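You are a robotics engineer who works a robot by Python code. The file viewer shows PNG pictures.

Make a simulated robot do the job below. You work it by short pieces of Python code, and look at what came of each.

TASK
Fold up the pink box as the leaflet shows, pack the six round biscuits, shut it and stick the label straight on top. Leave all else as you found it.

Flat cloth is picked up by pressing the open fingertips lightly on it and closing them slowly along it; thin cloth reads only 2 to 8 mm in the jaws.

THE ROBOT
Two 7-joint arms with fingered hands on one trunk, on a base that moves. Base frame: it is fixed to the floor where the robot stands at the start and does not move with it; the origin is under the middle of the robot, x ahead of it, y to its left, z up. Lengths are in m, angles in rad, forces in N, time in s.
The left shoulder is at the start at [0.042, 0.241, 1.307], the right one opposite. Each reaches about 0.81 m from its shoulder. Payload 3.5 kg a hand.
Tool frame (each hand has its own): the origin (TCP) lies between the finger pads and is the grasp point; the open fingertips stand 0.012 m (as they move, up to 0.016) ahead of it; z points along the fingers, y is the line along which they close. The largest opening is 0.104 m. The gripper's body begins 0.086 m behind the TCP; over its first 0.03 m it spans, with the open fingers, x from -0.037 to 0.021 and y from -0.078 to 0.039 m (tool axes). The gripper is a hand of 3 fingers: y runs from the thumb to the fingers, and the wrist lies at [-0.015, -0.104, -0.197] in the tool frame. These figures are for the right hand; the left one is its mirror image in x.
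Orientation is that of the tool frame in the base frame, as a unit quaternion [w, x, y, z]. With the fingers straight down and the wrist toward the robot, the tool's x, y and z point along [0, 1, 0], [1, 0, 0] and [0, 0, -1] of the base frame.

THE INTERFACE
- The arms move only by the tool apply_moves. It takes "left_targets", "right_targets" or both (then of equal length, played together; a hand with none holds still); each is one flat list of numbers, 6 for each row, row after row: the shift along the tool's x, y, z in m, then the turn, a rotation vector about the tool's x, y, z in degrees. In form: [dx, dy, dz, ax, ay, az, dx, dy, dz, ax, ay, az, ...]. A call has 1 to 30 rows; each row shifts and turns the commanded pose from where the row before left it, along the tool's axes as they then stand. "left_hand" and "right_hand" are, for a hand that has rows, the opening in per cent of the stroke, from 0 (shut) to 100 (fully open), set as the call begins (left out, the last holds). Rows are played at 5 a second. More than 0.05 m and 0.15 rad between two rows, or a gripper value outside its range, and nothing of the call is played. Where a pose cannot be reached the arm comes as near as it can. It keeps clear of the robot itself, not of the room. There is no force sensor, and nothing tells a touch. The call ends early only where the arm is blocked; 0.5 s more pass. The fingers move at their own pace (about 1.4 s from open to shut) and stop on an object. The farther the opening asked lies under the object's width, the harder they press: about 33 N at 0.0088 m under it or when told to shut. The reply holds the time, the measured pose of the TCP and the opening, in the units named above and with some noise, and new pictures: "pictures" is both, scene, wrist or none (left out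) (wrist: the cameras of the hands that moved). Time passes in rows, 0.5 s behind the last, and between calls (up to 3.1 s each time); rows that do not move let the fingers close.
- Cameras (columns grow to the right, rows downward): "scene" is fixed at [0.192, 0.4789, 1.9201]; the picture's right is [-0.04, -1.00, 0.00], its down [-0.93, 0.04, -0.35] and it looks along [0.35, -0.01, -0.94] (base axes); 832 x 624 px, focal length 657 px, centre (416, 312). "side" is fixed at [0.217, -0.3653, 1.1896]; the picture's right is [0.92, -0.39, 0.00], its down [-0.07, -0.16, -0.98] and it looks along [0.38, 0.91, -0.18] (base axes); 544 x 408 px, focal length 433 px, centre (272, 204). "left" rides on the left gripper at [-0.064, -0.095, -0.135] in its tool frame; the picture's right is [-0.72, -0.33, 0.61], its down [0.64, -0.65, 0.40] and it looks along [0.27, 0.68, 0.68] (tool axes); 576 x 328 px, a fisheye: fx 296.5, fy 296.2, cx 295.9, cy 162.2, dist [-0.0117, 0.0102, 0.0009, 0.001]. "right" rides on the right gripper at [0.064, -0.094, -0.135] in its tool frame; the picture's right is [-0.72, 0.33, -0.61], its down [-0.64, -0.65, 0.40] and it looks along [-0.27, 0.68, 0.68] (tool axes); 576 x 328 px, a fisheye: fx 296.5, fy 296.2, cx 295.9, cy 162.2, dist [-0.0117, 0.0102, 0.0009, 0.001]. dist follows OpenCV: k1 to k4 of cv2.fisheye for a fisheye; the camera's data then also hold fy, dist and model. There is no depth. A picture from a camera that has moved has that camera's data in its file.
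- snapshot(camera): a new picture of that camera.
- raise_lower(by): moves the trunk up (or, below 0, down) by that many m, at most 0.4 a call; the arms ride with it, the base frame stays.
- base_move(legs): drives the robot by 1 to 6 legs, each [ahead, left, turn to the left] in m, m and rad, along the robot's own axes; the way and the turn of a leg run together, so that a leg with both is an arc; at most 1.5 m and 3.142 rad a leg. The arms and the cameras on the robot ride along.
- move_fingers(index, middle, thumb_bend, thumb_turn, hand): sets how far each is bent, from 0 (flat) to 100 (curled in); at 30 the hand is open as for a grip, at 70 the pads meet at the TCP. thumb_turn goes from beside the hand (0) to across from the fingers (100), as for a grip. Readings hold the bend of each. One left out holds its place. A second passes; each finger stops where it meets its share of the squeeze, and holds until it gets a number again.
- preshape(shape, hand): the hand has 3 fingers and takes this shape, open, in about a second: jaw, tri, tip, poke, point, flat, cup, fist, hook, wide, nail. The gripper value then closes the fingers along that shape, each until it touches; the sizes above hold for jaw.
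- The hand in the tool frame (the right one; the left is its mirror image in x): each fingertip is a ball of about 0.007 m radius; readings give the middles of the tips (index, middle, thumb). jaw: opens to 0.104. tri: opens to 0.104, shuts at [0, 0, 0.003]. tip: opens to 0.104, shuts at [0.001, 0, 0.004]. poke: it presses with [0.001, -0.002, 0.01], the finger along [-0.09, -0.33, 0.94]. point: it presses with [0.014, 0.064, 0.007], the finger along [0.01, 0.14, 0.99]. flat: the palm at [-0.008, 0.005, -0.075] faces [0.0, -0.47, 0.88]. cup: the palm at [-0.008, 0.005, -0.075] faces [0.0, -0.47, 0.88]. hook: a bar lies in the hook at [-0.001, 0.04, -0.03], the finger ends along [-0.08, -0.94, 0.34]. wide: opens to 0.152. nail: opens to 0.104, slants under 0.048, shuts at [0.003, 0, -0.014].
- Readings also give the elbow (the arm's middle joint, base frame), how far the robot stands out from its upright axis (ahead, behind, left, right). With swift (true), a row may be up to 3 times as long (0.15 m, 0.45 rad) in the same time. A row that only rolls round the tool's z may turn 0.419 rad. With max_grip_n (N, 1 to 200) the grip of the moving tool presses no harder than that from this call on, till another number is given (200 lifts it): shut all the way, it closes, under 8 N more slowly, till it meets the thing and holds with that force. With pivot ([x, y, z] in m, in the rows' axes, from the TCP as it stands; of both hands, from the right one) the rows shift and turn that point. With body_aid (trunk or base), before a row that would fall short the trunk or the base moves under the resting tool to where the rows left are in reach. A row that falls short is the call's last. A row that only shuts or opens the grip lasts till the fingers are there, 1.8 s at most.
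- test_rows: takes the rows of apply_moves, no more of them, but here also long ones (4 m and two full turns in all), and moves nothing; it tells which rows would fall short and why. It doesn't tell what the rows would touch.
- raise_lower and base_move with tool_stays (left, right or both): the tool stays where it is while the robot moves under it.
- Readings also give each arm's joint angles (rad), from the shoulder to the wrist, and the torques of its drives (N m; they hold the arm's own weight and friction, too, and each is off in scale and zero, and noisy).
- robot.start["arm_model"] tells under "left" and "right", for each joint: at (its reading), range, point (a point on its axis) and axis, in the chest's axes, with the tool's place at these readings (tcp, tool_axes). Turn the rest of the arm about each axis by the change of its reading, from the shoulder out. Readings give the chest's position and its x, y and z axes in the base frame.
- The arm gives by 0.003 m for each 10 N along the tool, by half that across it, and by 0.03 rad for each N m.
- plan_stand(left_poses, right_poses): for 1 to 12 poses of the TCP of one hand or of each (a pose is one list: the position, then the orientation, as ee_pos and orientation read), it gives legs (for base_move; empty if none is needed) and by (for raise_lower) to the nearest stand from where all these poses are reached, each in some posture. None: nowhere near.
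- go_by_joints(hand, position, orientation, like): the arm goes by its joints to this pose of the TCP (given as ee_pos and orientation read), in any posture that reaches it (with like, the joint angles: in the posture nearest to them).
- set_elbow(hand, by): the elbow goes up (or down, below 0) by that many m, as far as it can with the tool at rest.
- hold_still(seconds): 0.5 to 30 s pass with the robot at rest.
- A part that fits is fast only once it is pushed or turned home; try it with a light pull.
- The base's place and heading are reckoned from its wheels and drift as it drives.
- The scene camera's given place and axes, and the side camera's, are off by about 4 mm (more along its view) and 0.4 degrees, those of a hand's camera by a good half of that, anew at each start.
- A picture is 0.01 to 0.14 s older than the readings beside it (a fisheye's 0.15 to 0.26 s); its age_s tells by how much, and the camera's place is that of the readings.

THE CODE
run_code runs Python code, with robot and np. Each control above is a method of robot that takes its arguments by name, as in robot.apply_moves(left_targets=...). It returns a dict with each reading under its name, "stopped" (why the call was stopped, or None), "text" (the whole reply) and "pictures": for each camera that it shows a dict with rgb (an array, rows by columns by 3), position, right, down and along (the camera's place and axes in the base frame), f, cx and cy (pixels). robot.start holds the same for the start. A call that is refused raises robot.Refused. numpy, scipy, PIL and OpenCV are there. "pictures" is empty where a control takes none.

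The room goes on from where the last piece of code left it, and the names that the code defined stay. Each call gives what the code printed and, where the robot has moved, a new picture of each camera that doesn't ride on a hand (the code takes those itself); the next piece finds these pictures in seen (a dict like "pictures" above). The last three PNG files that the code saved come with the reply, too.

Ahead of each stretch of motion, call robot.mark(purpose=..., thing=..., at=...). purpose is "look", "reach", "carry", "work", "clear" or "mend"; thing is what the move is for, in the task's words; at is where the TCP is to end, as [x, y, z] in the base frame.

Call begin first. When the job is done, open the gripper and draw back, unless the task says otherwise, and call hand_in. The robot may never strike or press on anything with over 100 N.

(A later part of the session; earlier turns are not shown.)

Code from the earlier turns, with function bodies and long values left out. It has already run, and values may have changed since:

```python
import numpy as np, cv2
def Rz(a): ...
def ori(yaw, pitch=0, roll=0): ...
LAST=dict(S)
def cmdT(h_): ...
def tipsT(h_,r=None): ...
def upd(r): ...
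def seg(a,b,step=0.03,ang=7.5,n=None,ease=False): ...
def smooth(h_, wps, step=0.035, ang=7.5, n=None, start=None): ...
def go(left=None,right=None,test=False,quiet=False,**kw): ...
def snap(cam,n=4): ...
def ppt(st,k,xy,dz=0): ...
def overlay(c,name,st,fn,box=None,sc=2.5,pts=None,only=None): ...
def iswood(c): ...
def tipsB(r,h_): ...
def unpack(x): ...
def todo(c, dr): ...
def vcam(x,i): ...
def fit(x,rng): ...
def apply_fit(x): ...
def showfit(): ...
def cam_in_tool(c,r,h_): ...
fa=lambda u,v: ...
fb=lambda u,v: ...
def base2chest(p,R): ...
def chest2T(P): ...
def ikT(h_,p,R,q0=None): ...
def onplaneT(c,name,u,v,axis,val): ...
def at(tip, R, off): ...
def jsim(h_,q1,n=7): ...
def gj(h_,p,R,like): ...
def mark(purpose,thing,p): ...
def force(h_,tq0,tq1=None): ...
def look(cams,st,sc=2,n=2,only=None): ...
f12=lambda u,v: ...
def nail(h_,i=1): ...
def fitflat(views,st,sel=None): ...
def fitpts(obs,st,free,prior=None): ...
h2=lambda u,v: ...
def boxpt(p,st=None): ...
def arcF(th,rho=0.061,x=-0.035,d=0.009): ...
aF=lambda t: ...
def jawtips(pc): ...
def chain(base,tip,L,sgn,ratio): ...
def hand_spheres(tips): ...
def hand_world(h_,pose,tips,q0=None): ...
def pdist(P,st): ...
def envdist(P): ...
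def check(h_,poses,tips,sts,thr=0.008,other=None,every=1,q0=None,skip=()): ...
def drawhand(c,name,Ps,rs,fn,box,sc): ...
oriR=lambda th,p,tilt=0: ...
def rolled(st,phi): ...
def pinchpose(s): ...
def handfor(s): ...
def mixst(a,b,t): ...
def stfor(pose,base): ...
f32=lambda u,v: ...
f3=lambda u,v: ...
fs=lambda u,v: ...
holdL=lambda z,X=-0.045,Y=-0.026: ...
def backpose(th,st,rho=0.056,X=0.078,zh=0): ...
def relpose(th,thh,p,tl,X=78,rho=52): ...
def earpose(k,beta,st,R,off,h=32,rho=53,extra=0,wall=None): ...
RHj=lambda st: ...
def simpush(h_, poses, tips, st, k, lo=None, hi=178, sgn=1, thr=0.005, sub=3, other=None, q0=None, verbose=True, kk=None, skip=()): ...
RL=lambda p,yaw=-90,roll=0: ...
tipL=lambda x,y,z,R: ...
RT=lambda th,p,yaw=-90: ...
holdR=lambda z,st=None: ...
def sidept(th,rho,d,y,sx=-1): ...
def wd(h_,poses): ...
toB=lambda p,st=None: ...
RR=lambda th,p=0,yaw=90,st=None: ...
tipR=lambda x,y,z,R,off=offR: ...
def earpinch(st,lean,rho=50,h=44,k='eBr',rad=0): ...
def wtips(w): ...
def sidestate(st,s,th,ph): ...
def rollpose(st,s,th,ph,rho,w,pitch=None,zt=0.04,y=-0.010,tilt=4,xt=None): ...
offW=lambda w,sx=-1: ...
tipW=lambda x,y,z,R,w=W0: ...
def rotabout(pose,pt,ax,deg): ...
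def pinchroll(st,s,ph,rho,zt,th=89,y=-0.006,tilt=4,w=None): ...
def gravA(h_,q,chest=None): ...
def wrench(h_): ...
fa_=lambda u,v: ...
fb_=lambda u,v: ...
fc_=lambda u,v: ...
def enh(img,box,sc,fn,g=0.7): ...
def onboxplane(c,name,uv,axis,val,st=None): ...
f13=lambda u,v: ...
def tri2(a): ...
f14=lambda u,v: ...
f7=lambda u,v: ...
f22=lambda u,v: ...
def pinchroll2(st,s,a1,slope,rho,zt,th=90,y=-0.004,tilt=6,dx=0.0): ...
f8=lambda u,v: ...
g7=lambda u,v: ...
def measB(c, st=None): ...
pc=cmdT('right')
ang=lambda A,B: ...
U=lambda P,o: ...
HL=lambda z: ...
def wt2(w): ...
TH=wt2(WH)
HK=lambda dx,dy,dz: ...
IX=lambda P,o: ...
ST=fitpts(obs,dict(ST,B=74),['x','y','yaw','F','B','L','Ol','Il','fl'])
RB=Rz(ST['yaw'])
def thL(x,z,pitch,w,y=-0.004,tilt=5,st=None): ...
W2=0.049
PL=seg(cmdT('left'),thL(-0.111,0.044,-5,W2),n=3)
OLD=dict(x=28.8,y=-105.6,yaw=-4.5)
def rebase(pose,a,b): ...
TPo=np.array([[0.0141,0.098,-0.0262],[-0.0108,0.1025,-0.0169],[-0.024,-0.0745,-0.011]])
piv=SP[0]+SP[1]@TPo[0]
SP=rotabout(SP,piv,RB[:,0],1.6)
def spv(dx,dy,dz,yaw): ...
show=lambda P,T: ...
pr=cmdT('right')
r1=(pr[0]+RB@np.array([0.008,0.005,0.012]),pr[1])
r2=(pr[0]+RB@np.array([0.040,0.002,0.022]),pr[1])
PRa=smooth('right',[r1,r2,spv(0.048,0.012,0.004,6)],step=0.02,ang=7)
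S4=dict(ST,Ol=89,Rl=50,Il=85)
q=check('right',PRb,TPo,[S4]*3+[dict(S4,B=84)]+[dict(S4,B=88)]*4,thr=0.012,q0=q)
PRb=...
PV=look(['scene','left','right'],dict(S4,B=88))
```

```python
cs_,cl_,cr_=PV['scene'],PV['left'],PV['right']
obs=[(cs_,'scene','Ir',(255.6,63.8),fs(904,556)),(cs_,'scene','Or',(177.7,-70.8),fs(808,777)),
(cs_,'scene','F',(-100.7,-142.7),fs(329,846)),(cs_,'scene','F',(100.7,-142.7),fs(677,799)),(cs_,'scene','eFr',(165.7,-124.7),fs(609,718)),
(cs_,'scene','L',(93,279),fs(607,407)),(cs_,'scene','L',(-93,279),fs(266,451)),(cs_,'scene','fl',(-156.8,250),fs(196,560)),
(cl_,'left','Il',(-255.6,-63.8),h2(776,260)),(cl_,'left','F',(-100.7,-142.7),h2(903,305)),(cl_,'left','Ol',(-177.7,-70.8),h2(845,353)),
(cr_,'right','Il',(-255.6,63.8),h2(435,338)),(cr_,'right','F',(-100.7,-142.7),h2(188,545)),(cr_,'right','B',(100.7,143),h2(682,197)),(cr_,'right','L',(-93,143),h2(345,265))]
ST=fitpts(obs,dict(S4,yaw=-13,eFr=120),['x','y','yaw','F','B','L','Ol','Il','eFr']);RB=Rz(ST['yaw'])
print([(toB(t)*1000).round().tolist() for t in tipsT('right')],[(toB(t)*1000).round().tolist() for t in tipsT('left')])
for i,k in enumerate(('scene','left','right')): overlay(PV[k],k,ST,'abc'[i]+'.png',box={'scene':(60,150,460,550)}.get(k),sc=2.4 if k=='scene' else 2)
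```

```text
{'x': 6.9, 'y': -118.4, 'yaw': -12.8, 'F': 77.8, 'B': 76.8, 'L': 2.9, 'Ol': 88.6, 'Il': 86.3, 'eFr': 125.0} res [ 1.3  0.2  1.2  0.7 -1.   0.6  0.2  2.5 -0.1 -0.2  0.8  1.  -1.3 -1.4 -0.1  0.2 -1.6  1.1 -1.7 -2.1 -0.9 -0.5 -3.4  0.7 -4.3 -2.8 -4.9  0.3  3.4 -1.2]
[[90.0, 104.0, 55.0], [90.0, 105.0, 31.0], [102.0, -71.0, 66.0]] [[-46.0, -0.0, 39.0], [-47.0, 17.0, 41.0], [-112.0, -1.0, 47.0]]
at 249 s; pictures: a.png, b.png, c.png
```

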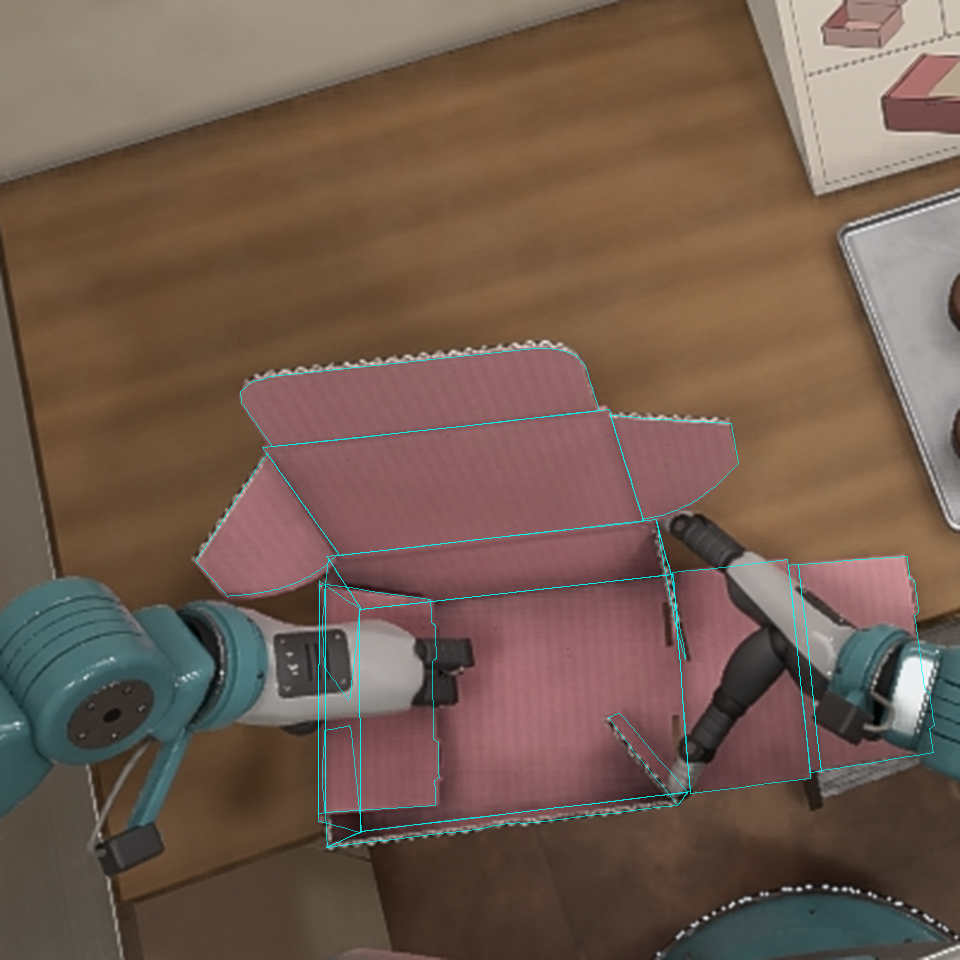

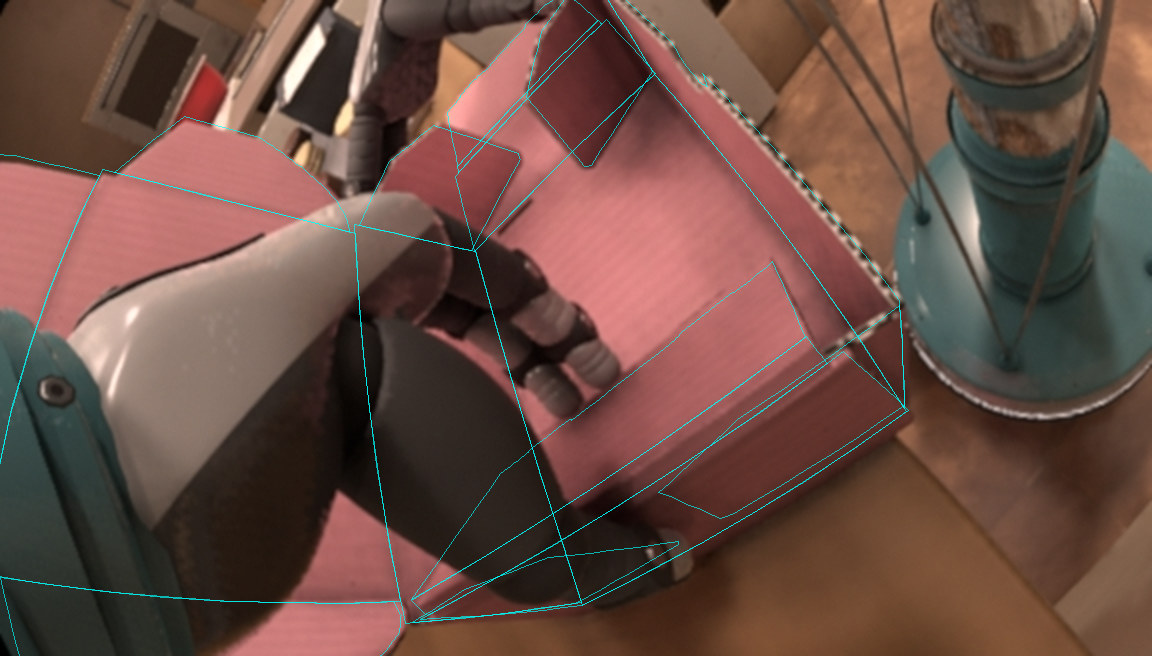

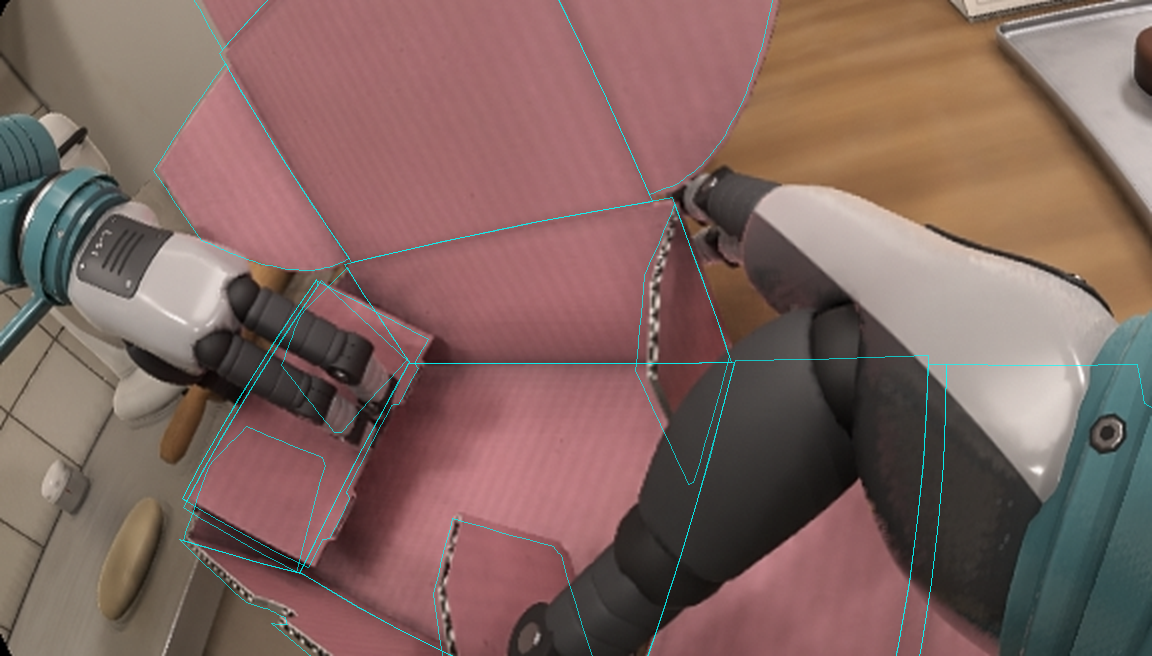

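```python
WK=0.134;TK=wt2(WK);print(TK)
STn=dict(ST,x=11,y=-102,yaw=-3.8,eFr=95)
def TB(P,st,o): return at(boxpt(P,st),ori(*o),TK[2])   # thumb tip in box coords, orientation in T
pr=cmdT('right')
r1=(pr[0]+RB@np.array([0.030,0.002,0.0]),pr[1])
a1=TB([0.135,-0.100,0.062],ST,(-3,16,72));a2=TB([0.110,-0.106,0.060],ST,(-3,17,76));a3=TB([0.094,-0.100,0.058],ST,(-3,17,76))
pushes=[TB([0.094,-0.095,0.058],mixst(ST,STn,t),(-3+2*t,17,76)) for t in (0.15,0.35,0.55,0.75,0.9,1.0)]
PA=seg(pr,r1,n=3);PB=smooth('right',[a1,a2,a3],step=0.018,start=r1)
S5=dict(ST,eFr=95)
q=check('right',PB,TK,S5,thr=0.02,other=('left',cmdT('left'),wt2(0.047)))
q=check('right',pushes,TK,[mixst(S5,STn,t) for t in (0.15,0.35,0.55,0.75,0.9,1.0)],thr=0.02,q0=q)
print([(toB(pushes[-1][0]+pushes[-1][1]@t,STn)*1000).round().tolist() for t in TK])
go(right=PA+PB+pushes,test=True)
```

```text
[[ 0.0058  0.0743 -0.0055]
 [-0.0107  0.0736 -0.004 ]
 [-0.0006 -0.074  -0.005 ]]
0   F/thumb3 19, B/index3 11, L/index3 17, eFr/thumb3 19, eBr/index3 -2, fr/index2 14
1   eBr/middle3 2, torso/cam 15
2   eBr/middle3 3, torso/cam 0
3   eBr/middle3 10, torso/cam -6
4   eBr/middle3 11, torso/cam -12
5   F/thumb3 16, eFr/thumb3 16, eBr/middle2 13, torso/cam -18
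6  [-0.2, 0.6, -0.7, 2.1, 0.5, 0.1, 1.0] F/thumb3 5, eFr/thumb3 5, eBr/middle2 10, torso/cam -9
0   F/thumb3 1, eFr/thumb3 1, eBr/middle2 9, torso/cam 1
1   F/thumb3 1, eFr/thumb3 1, eBr/middle2 9, torso/cam 8
2   F/thumb3 1, eFr/thumb3 1, eBr/middle2 9, torso/cam 14
3   F/thumb3 2, eFr/thumb3 2, eBr/middle2 8
4   F/thumb3 2, eFr/thumb3 2, eBr/middle2 8
5  [0.0, 0.7, -0.8, 2.0, 0.7, 0.2, 0.9] F/thumb3 2, eFr/thumb3 2, eBr/middle2 8
[[86.0, 45.0, 107.0], [88.0, 49.0, 92.0], [94.0, -95.0, 58.0]]
every row is in reach
right fingertips at the last pose, as now bent (base frame): [[0.473, 0.605, 1.034], [0.483, 0.611, 1.013], [0.315, 0.571, 0.964]]
at 249 s; pictures: scene, side
```

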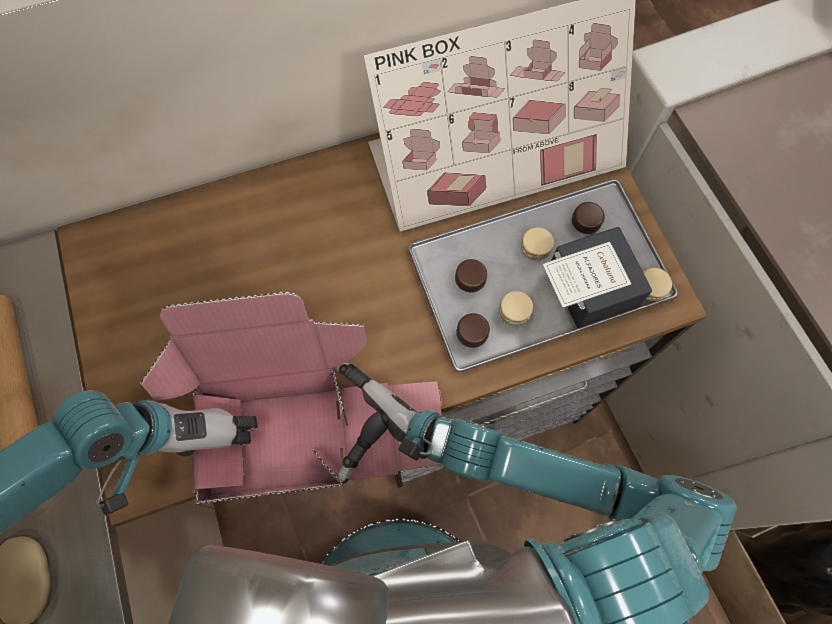

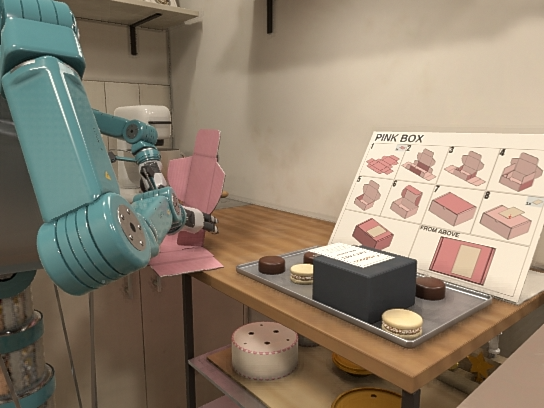

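```python
r1=(pr[0]+RB@np.array([0.034,0.002,0.0]),pr[1])
a0=TB([0.140,-0.080,0.066],ST,(-3,7,70))
a1=TB([0.130,-0.098,0.065],ST,(1,14,73));a2=TB([0.110,-0.104,0.064],ST,(2,14.5,75));a3=TB([0.096,-0.102,0.063],ST,(2,14.5,75))
ts=(0.15,0.35,0.55,0.75,0.9,1.0)
pushes=[TB([0.096-0.003*t,-0.098+0.002*t,0.063-0.003*t],mixst(ST,STn,t),(2-3*t,14.5+t,75)) for t in ts]
PA=seg(pr,r1,n=3);PB=smooth('right',[a0,a1,a2,a3],step=0.016,start=r1)
q=check('right',PB,TK,S5,thr=0.012)
q=check('right',pushes,TK,[mixst(S5,STn,t) for t in ts],thr=0.012,q0=q)
mark('mend','pink box',pushes[-1][0])
go(right=PA,quiet=True)
go(right=PB+pushes,right_hand=WK/0.152*100,max_grip_n=200)
print(wrench('left')[0],wrench('right')[0],LAST['right_bend'],[(toB(t,STn)*1000).round().tolist() for t in tipsT('right')])
PV=look(['scene','left','right'],STn)
```

```text
0   B/index3 6, eBr/index3 3, fr/index3 9
1   eBr/index3 6, fr/index3 10
2   eBr/middle3 6
3   eBr/middle3 5, torso/cam 8
4   eBr/middle2 10, torso/cam 1
5   eBr/middle2 12, torso/cam -2
6  [-0.1, 0.7, -0.8, 2.1, 0.5, 0.1, 1.0] F/thumb3 6, eFr/thumb3 6, eBr/middle1 11, torso/cam 3
0   F/thumb3 2, eFr/thumb3 2, eBr/middle1 9, torso/cam 10
1   F/thumb3 2, eFr/thumb3 2, eBr/middle2 9
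2   F/thumb3 2, eFr/thumb3 2, eBr/middle2 9
3   F/thumb3 2, eFr/thumb3 2, eBr/middle2 8
4   F/thumb3 2, eFr/thumb3 2, eBr/middle2 7
5  [-0.0, 0.7, -0.8, 2.0, 0.7, 0.1, 0.9] F/thumb3 2, eFr/thumb3 2, eBr/middle2 7
right tcp [  92.8 -134.    77.9] err [-0.8 -1.7 -1.2] rot [-0.1 -0.1  0. ] w 0.134 wide [22.0, 22.0, 0.0, 100.0]
   tips [[99.0, -65.9, 104.9], [101.7, -60.6, 88.5], [98.5, -206.7, 60.2]] q [-0.08, 0.68, -0.72, 2.02, 0.01, 0.09, 1.58] elb [481.0, -437.0, 144.0]
[ 0.6 -1.  -4.3] [-1.5  1.2 -1.2] [22.0, 22.0, 0.0, 100.0] [[85.0, 42.0, 105.0], [88.0, 47.0, 88.0], [94.0, -99.0, 60.0]]
at 253 s; pictures: scene, side, a.png, b.png, c.png
```

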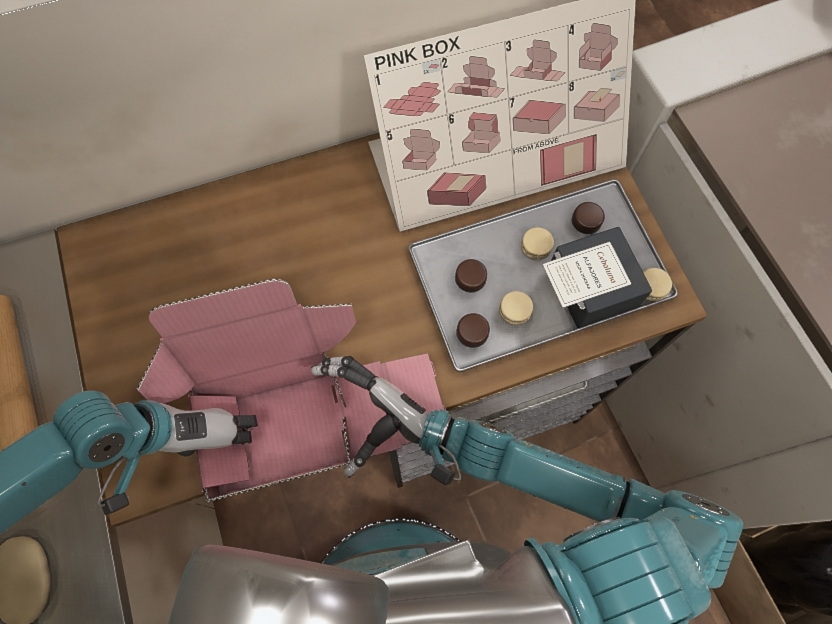

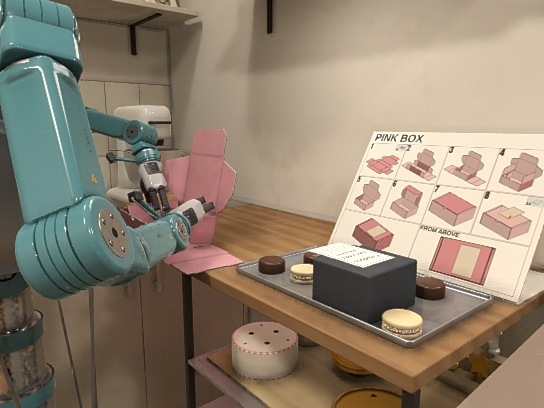

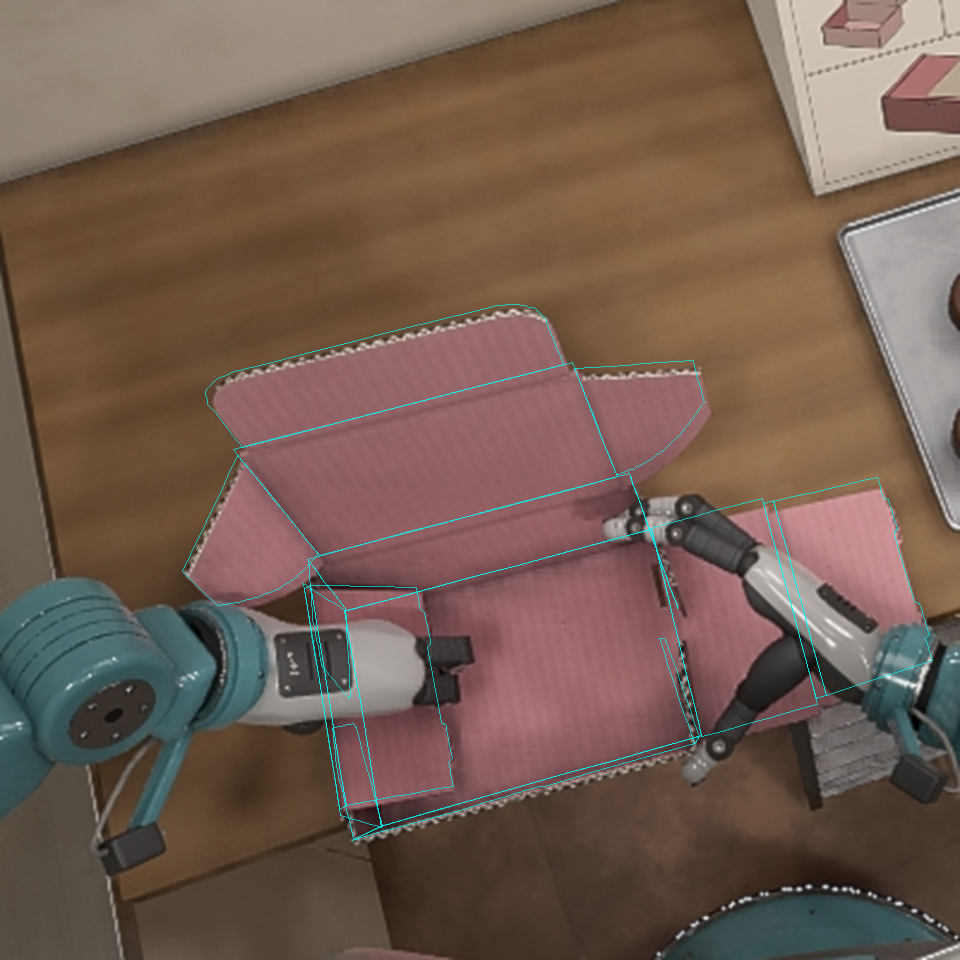

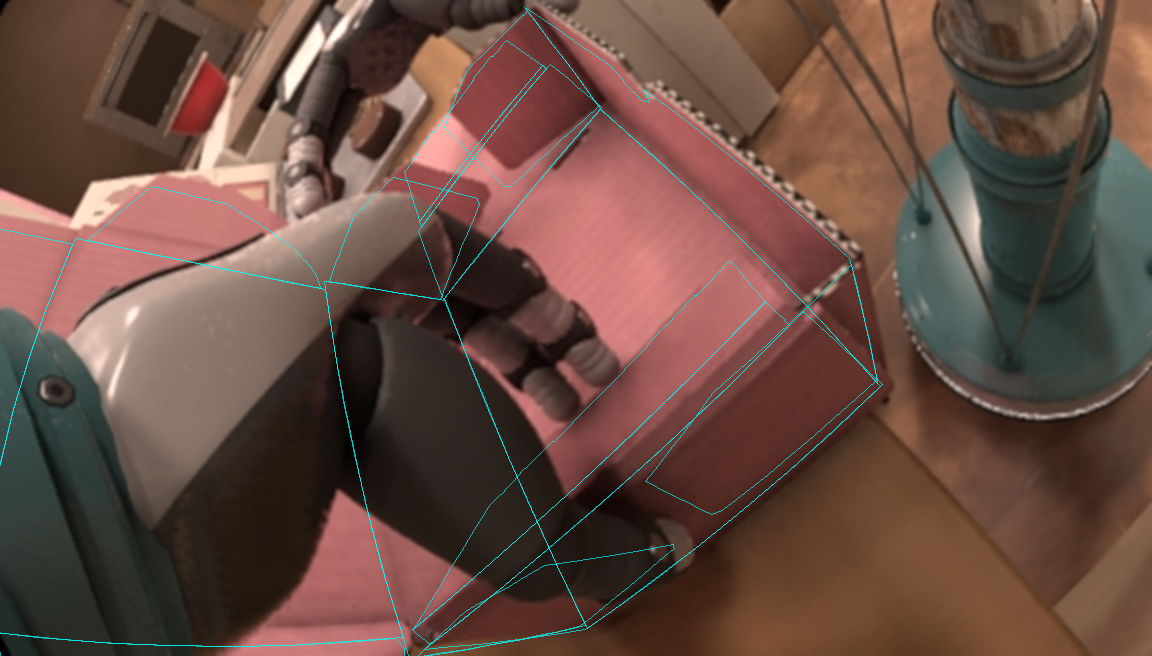

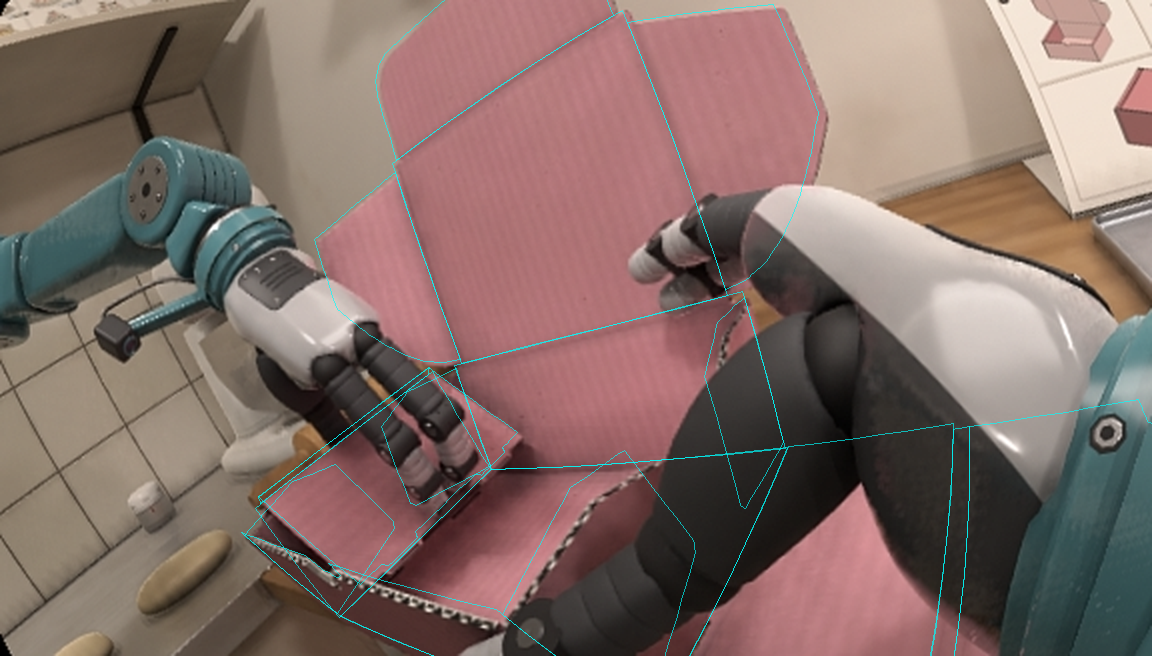

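```python
cs_,cl_,cr_=PV['scene'],PV['left'],PV['right']
obs=[(cs_,'scene','Ir',(255.6,63.8),fs(883,489)),(cs_,'scene','Ir',(255.6,-63.8),fs(932,672)),
(cs_,'scene','F',(-100.7,-142.7),fs(354,840)),(cs_,'scene','F',(100.7,-142.7),fs(694,752)),(cs_,'scene','B',(100.7,143),fs(638,484)),
(cs_,'scene','L',(93,279),fs(579,371)),(cs_,'scene','L',(-93,279),fs(241,453)),(cs_,'scene','fl',(-156.8,250),fs(187,572)),
(cl_,'left','F',(-100.7,-142.7),h2(858,250)),(cl_,'left','F',(100.7,-142.7),h2(538,5)),(cl_,'left','eBr',(165.7,124.7),h2(413,165)),(cl_,'left','eFr',(165.7,-124.7),h2(447,113)),
(cr_,'right','Il',(-255.6,63.8),h2(524,437)),(cr_,'right','F',(-100.7,-142.7),h2(247,535)),(cr_,'right','F',(100.7,-142.7),h2(503,628))]
ST=fitpts(obs,dict(STn,yaw=-5.5,eFr=88),['x','y','yaw','F','B','L','Il','eFr','eBr']);RB=Rz(ST['yaw'])
print([(toB(t)*1000).round().tolist() for t in tipsT('right')],[(toB(t)*1000).round().tolist() for t in tipsT('left')])
print([(toB(ppt(ST,'eBr',(100.7+r_,140.5-r_*0.063)))*1000).round(1).tolist() for r_ in (20,30,40)])
print([(toB(ppt(dict(ST,B=88),'eBr',(100.7+r_,140.5-r_*0.063)))*1000).round(1).tolist() for r_ in (20,30,40)])
overlay(PV['right'],'right',ST,'a.png',box=(180,150,320,280),sc=6);overlay(PV['scene'],'scene',ST,'b.png',box=(290,330,390,490),sc=6)
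```

```text
{'x': 13.7, 'y': -101.4, 'yaw': -4.6, 'F': 74.7, 'B': 83.9, 'L': -5.8, 'Il': 90.7, 'eFr': 94.8, 'eBr': 82.5} res [ 0.3 -3.6  1.7 -3.3  0.9  1.   2.  -0.5  0.2  0.7  1.2 -0.8  0.1 -0.3  0.2  0.7 -2.9  0.5 -3.1 -2.  -0.3  0.2 -1.5  1.3 -1.  -0.4 -3.   0.6 -6.3 -0.3]
[[82.0, 42.0, 105.0], [84.0, 48.0, 88.0], [93.0, -98.0, 60.0]] [[-49.0, -11.0, 39.0], [-49.0, 6.0, 41.0], [-112.0, -3.0, 46.0]]
[[103.3, 57.6, 71.0], [104.6, 47.7, 71.4], [105.9, 37.8, 71.8]]
[[103.3, 52.6, 69.9], [104.6, 42.7, 69.6], [105.9, 32.7, 69.3]]
at 253 s; pictures: a.png, b.png
```

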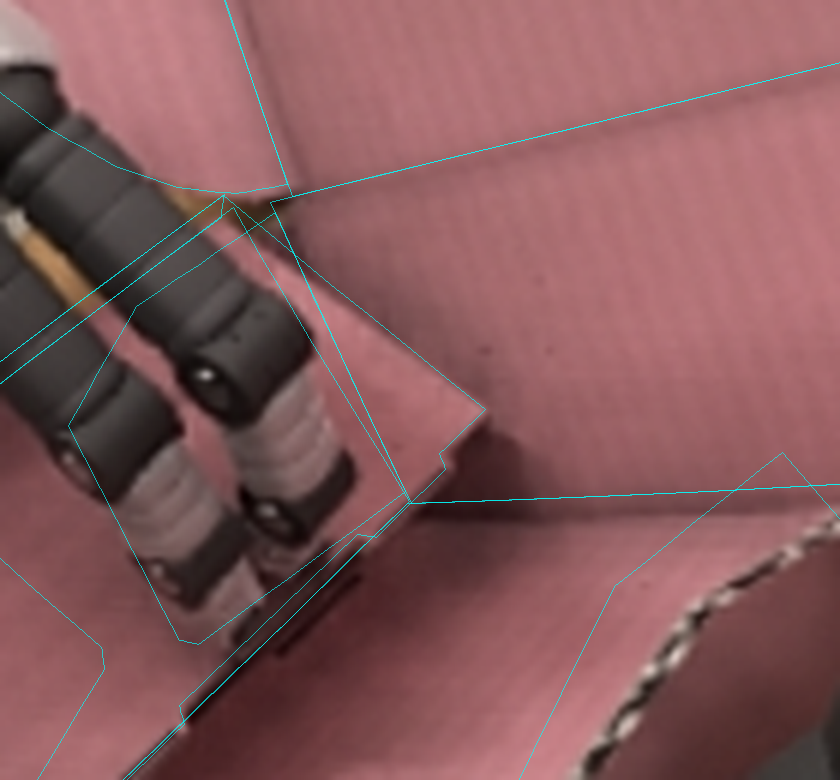

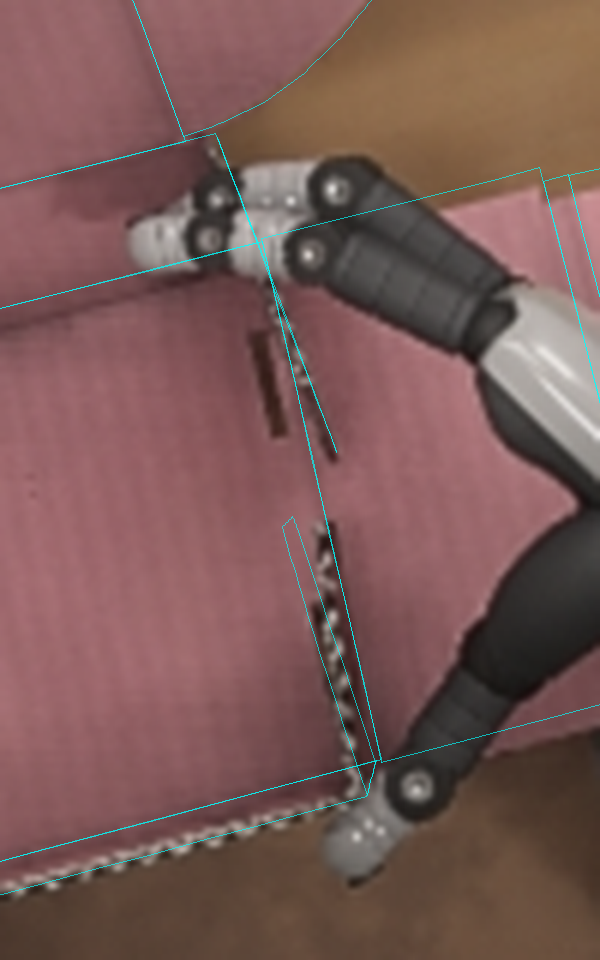

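```python
f6=lambda u,v:(290+u/6-0.5,330+v/6-0.5)
obs2=obs+[(cs_,'scene','base',(96.5,36.5),f6(269,385))]*2+[(cs_,'scene','Ir',(255.6,63.8),fs(883,489)),(cs_,'scene','Ir',(255.6,-63.8),fs(932,672))]*2+[(cl_,'left','base',(96.5,-36.5),h2(572,149))]*2
ST=fitpts([o for o in obs2 if o[1]!='right'],dict(ST,eFr=88),['x','y','yaw','F','B','L','eFr','eBr']);RB=Rz(ST['yaw'])
print([(toB(t)*1000).round().tolist() for t in tipsT('right')],[(toB(t)*1000).round().tolist() for t in tipsT('left')])
print([(toB(ppt(ST,'eBr',(100.7+r_,140.5-r_*0.063)))*1000).round(1).tolist() for r_ in (20,30,40)])
overlay(PV['scene'],'scene',ST,'b.png',box=(180,330,450,510),sc=4)
```

```text
{'x': 11.7, 'y': -106.5, 'yaw': -4.7, 'F': 78.3, 'B': 80.5, 'L': -2.9, 'eFr': 88.2, 'eBr': 87.3} res [ 0.3 -0.2  1.6  0.5 -0.5  1.7  0.8  0.4 -0.7  1.7  0.2 -0.4 -0.9 -0.2 -0.9  0.8  0.1  1.  -2.7 -2.9 -0.8  0.3  0.3 -0.1 -0.2  0.4 -0.2  0.4  0.3 -0.2  1.6
  0.5  0.3 -0.2  1.6  0.5 -0.7  1.5 -0.7  1.5]
[[84.0, 48.0, 105.0], [86.0, 53.0, 88.0], [95.0, -93.0, 60.0]] [[-48.0, -6.0, 39.0], [-47.0, 12.0, 41.0], [-111.0, 2.0, 46.0]]
[[101.6, 61.7, 71.6], [102.1, 51.8, 72.6], [102.6, 41.8, 73.6]]
at 253 s; pictures: b.png
```

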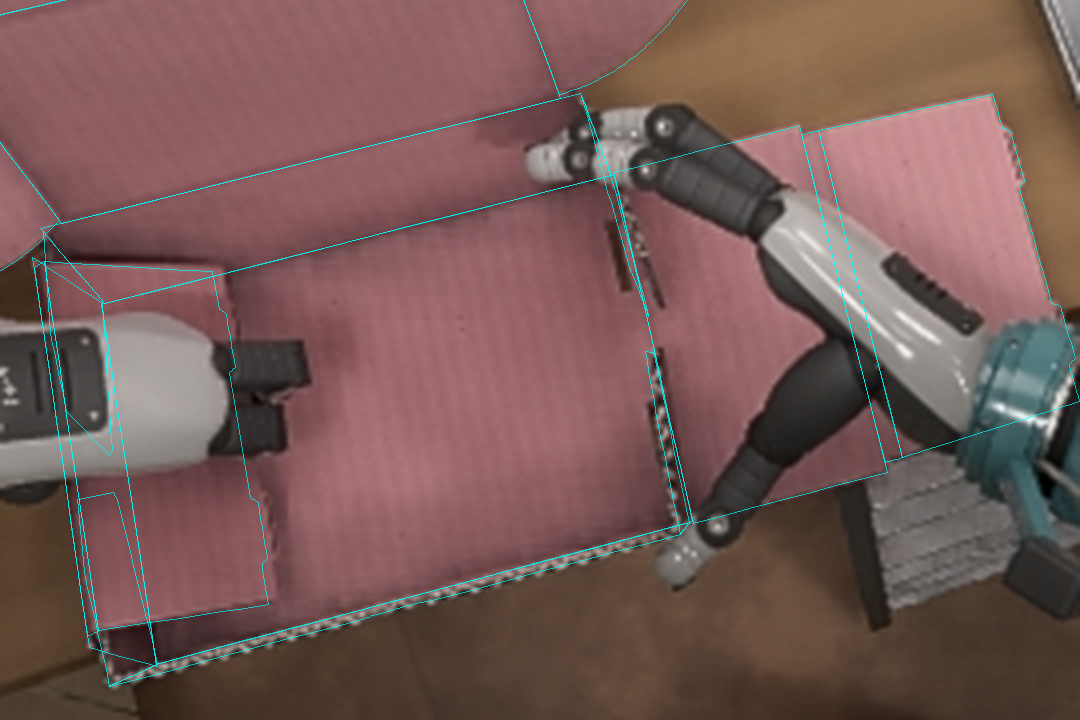

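```python
pr=cmdT('right');thp=pr[0]+pr[1]@TK[2]
def land(dz,dy):
    p,R=rotabout(pr,thp,RB[:,0],-np.degrees(dz/0.146));return p+RB@np.array([0,dy,0]),R
PR=[land(0.005,-0.004),land(0.009,-0.006),land(0.012,-0.0065),land(0.0145,-0.007)]
pl=cmdT('left');tl=thL(-0.1108,0.050,3,0.048,y=-0.002)
PL=[pl]*4+seg(pl,tl,n=3)
mark('mend','back wall of the pink box',PR[-1][0])
go(right=PR,left=PL)
print(wrench('left')[0],wrench('right')[0],LAST['right_bend'],[(toB(t)*1000).round().tolist() for t in tipsT('right')],[(toB(t)*1000).round().tolist() for t in tipsT('left')])
PV=look(['scene','left','right'],dict(ST,Il=80))
```

```text
left tcp [ -66.8 -101.4   56. ] err [ 1.   1.1 -0.1] rot [ 0.2  0.3 -0.1] w 0.0456 wide [52.0, 53.0, 53.0, 100.0]
   tips [[-37.6, -109.6, 53.0], [-37.0, -93.1, 55.2], [-99.0, -97.2, 50.9]] q [1.23, 0.96, -1.58, 2.0, 1.65, -0.77, -0.83] elb [-403.0, -245.0, 318.0]
right tcp [  92.4 -137.7   69.8] err [-0.9  0.2 -2.2] rot [ 0.3  0.2 -0.3] w 0.1339 wide [22.0, 22.0, 0.0, 100.0]
   tips [[99.3, -67.4, 90.4], [101.7, -63.7, 73.5], [97.2, -210.2, 58.6]] q [-0.08, 0.69, -0.73, 2.04, 0.05, 0.04, 1.61] elb [481.0, -438.0, 147.0]
[-1.1 -0.4  1.5] [ 0.1  0.5 -1.1] [22.0, 22.0, 0.0, 100.0] [[84.0, 46.0, 90.0], [86.0, 50.0, 74.0], [94.0, -96.0, 59.0]] [[-49.0, -7.0, 53.0], [-50.0, 9.0, 55.0], [-111.0, 0.0, 51.0]]
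at 256 s; pictures: scene, side, a.png, b.png, c.png
```

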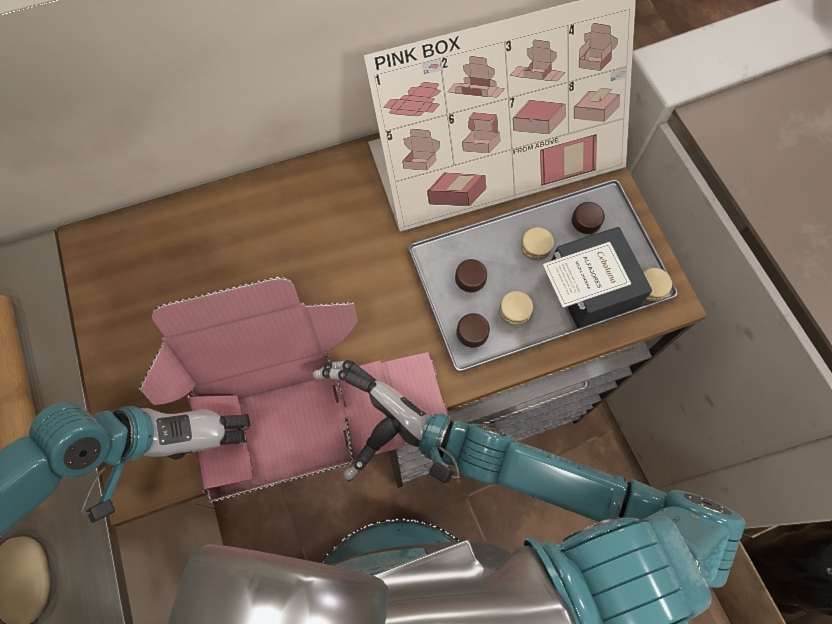

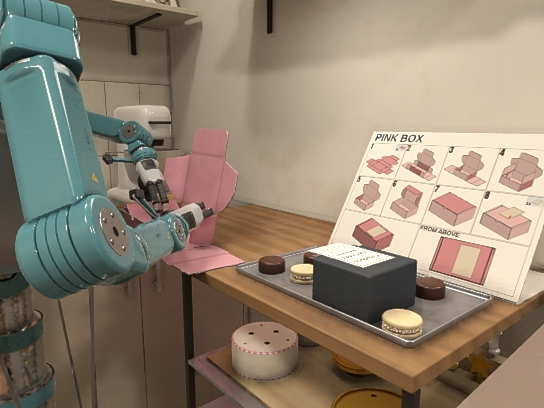

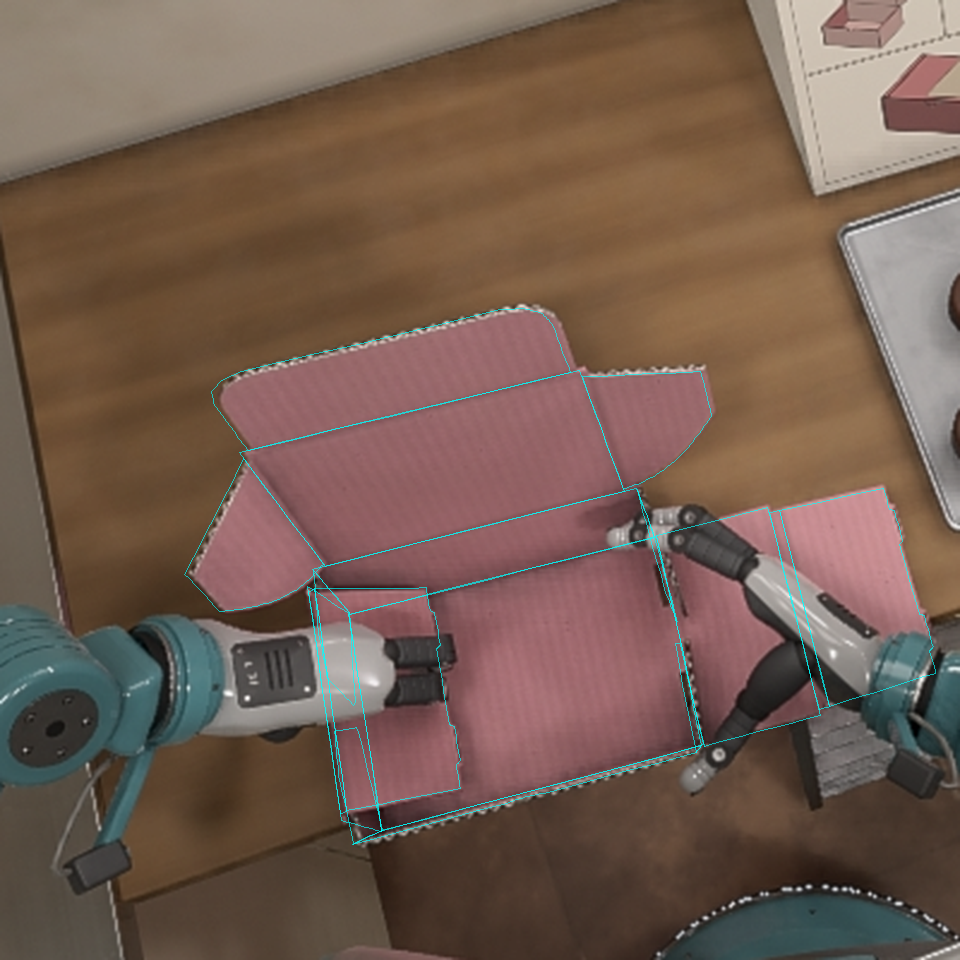

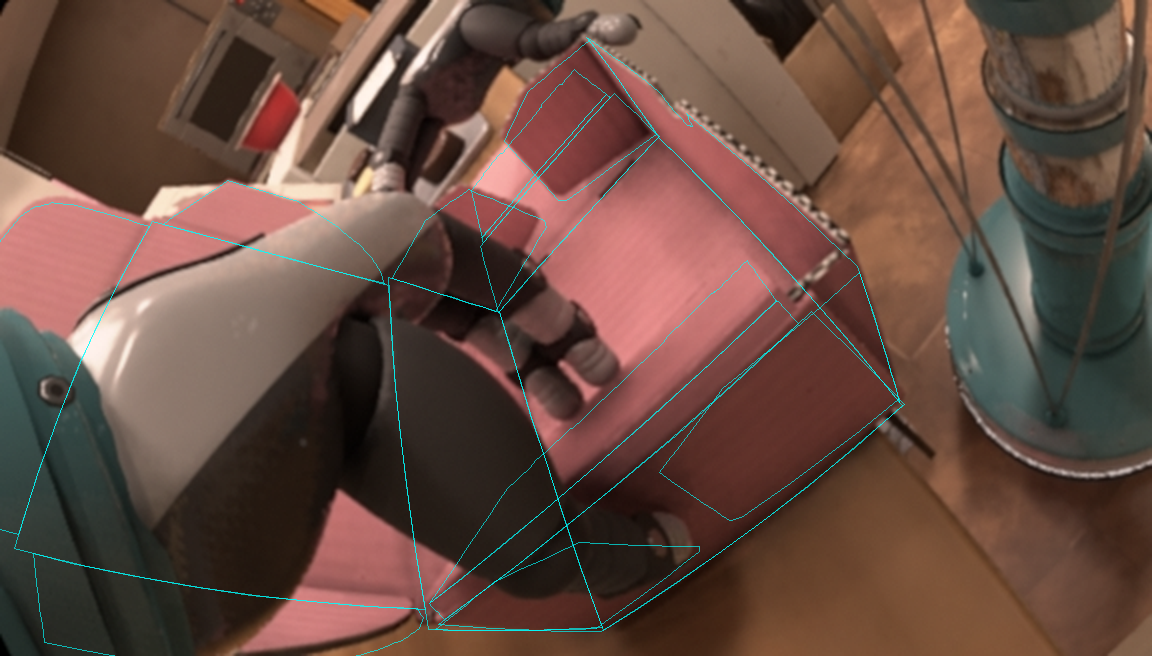

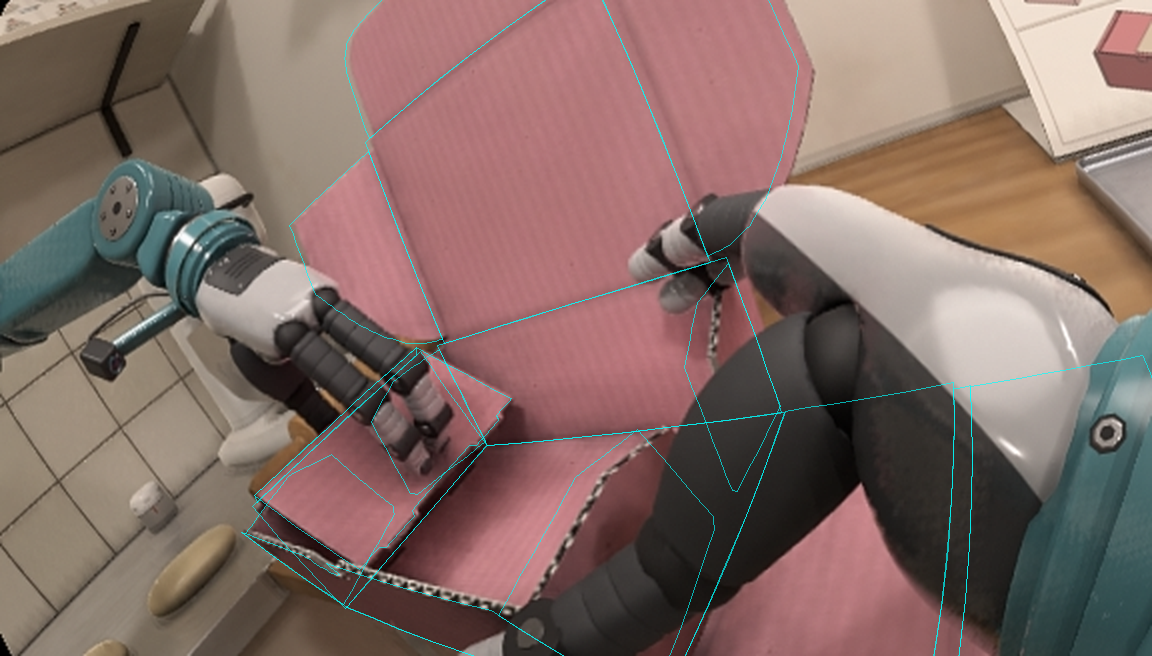

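```python
go(right=[land(0.017,-0.0075),land(0.020,-0.009)])
print(wrench('left')[0],wrench('right')[0],LAST['right_bend'],[(toB(t)*1000).round().tolist() for t in tipsT('right')])
c_=snap('right',4);enh(c_['rgb'],(290,80,410,220),6,'a.png',0.8)
c_=snap('side',4);enh(c_['rgb'],(120,170,240,280),7,'b.png',0.8)
```

```text
right tcp [  91.9 -138.6   70.3] err [-1.2  0.8  1.1] rot [ 0.7  0.2 -0.2] w 0.1343 wide [22.0, 21.0, 0.0, 100.0]
   tips [[98.7, -67.8, 88.7], [102.1, -63.2, 74.8], [96.8, -211.5, 61.3]] q [-0.07, 0.7, -0.74, 2.05, 0.07, 0.02, 1.63] elb [486.0, -437.0, 147.0]
[ 0.2  0.2 -1. ] [-0.  -0.6 -3.7] [22.0, 21.0, 0.0, 100.0] [[84.0, 46.0, 89.0], [87.0, 51.0, 75.0], [93.0, -98.0, 61.0]]
at 257 s; pictures: scene, side, a.png, b.png
```

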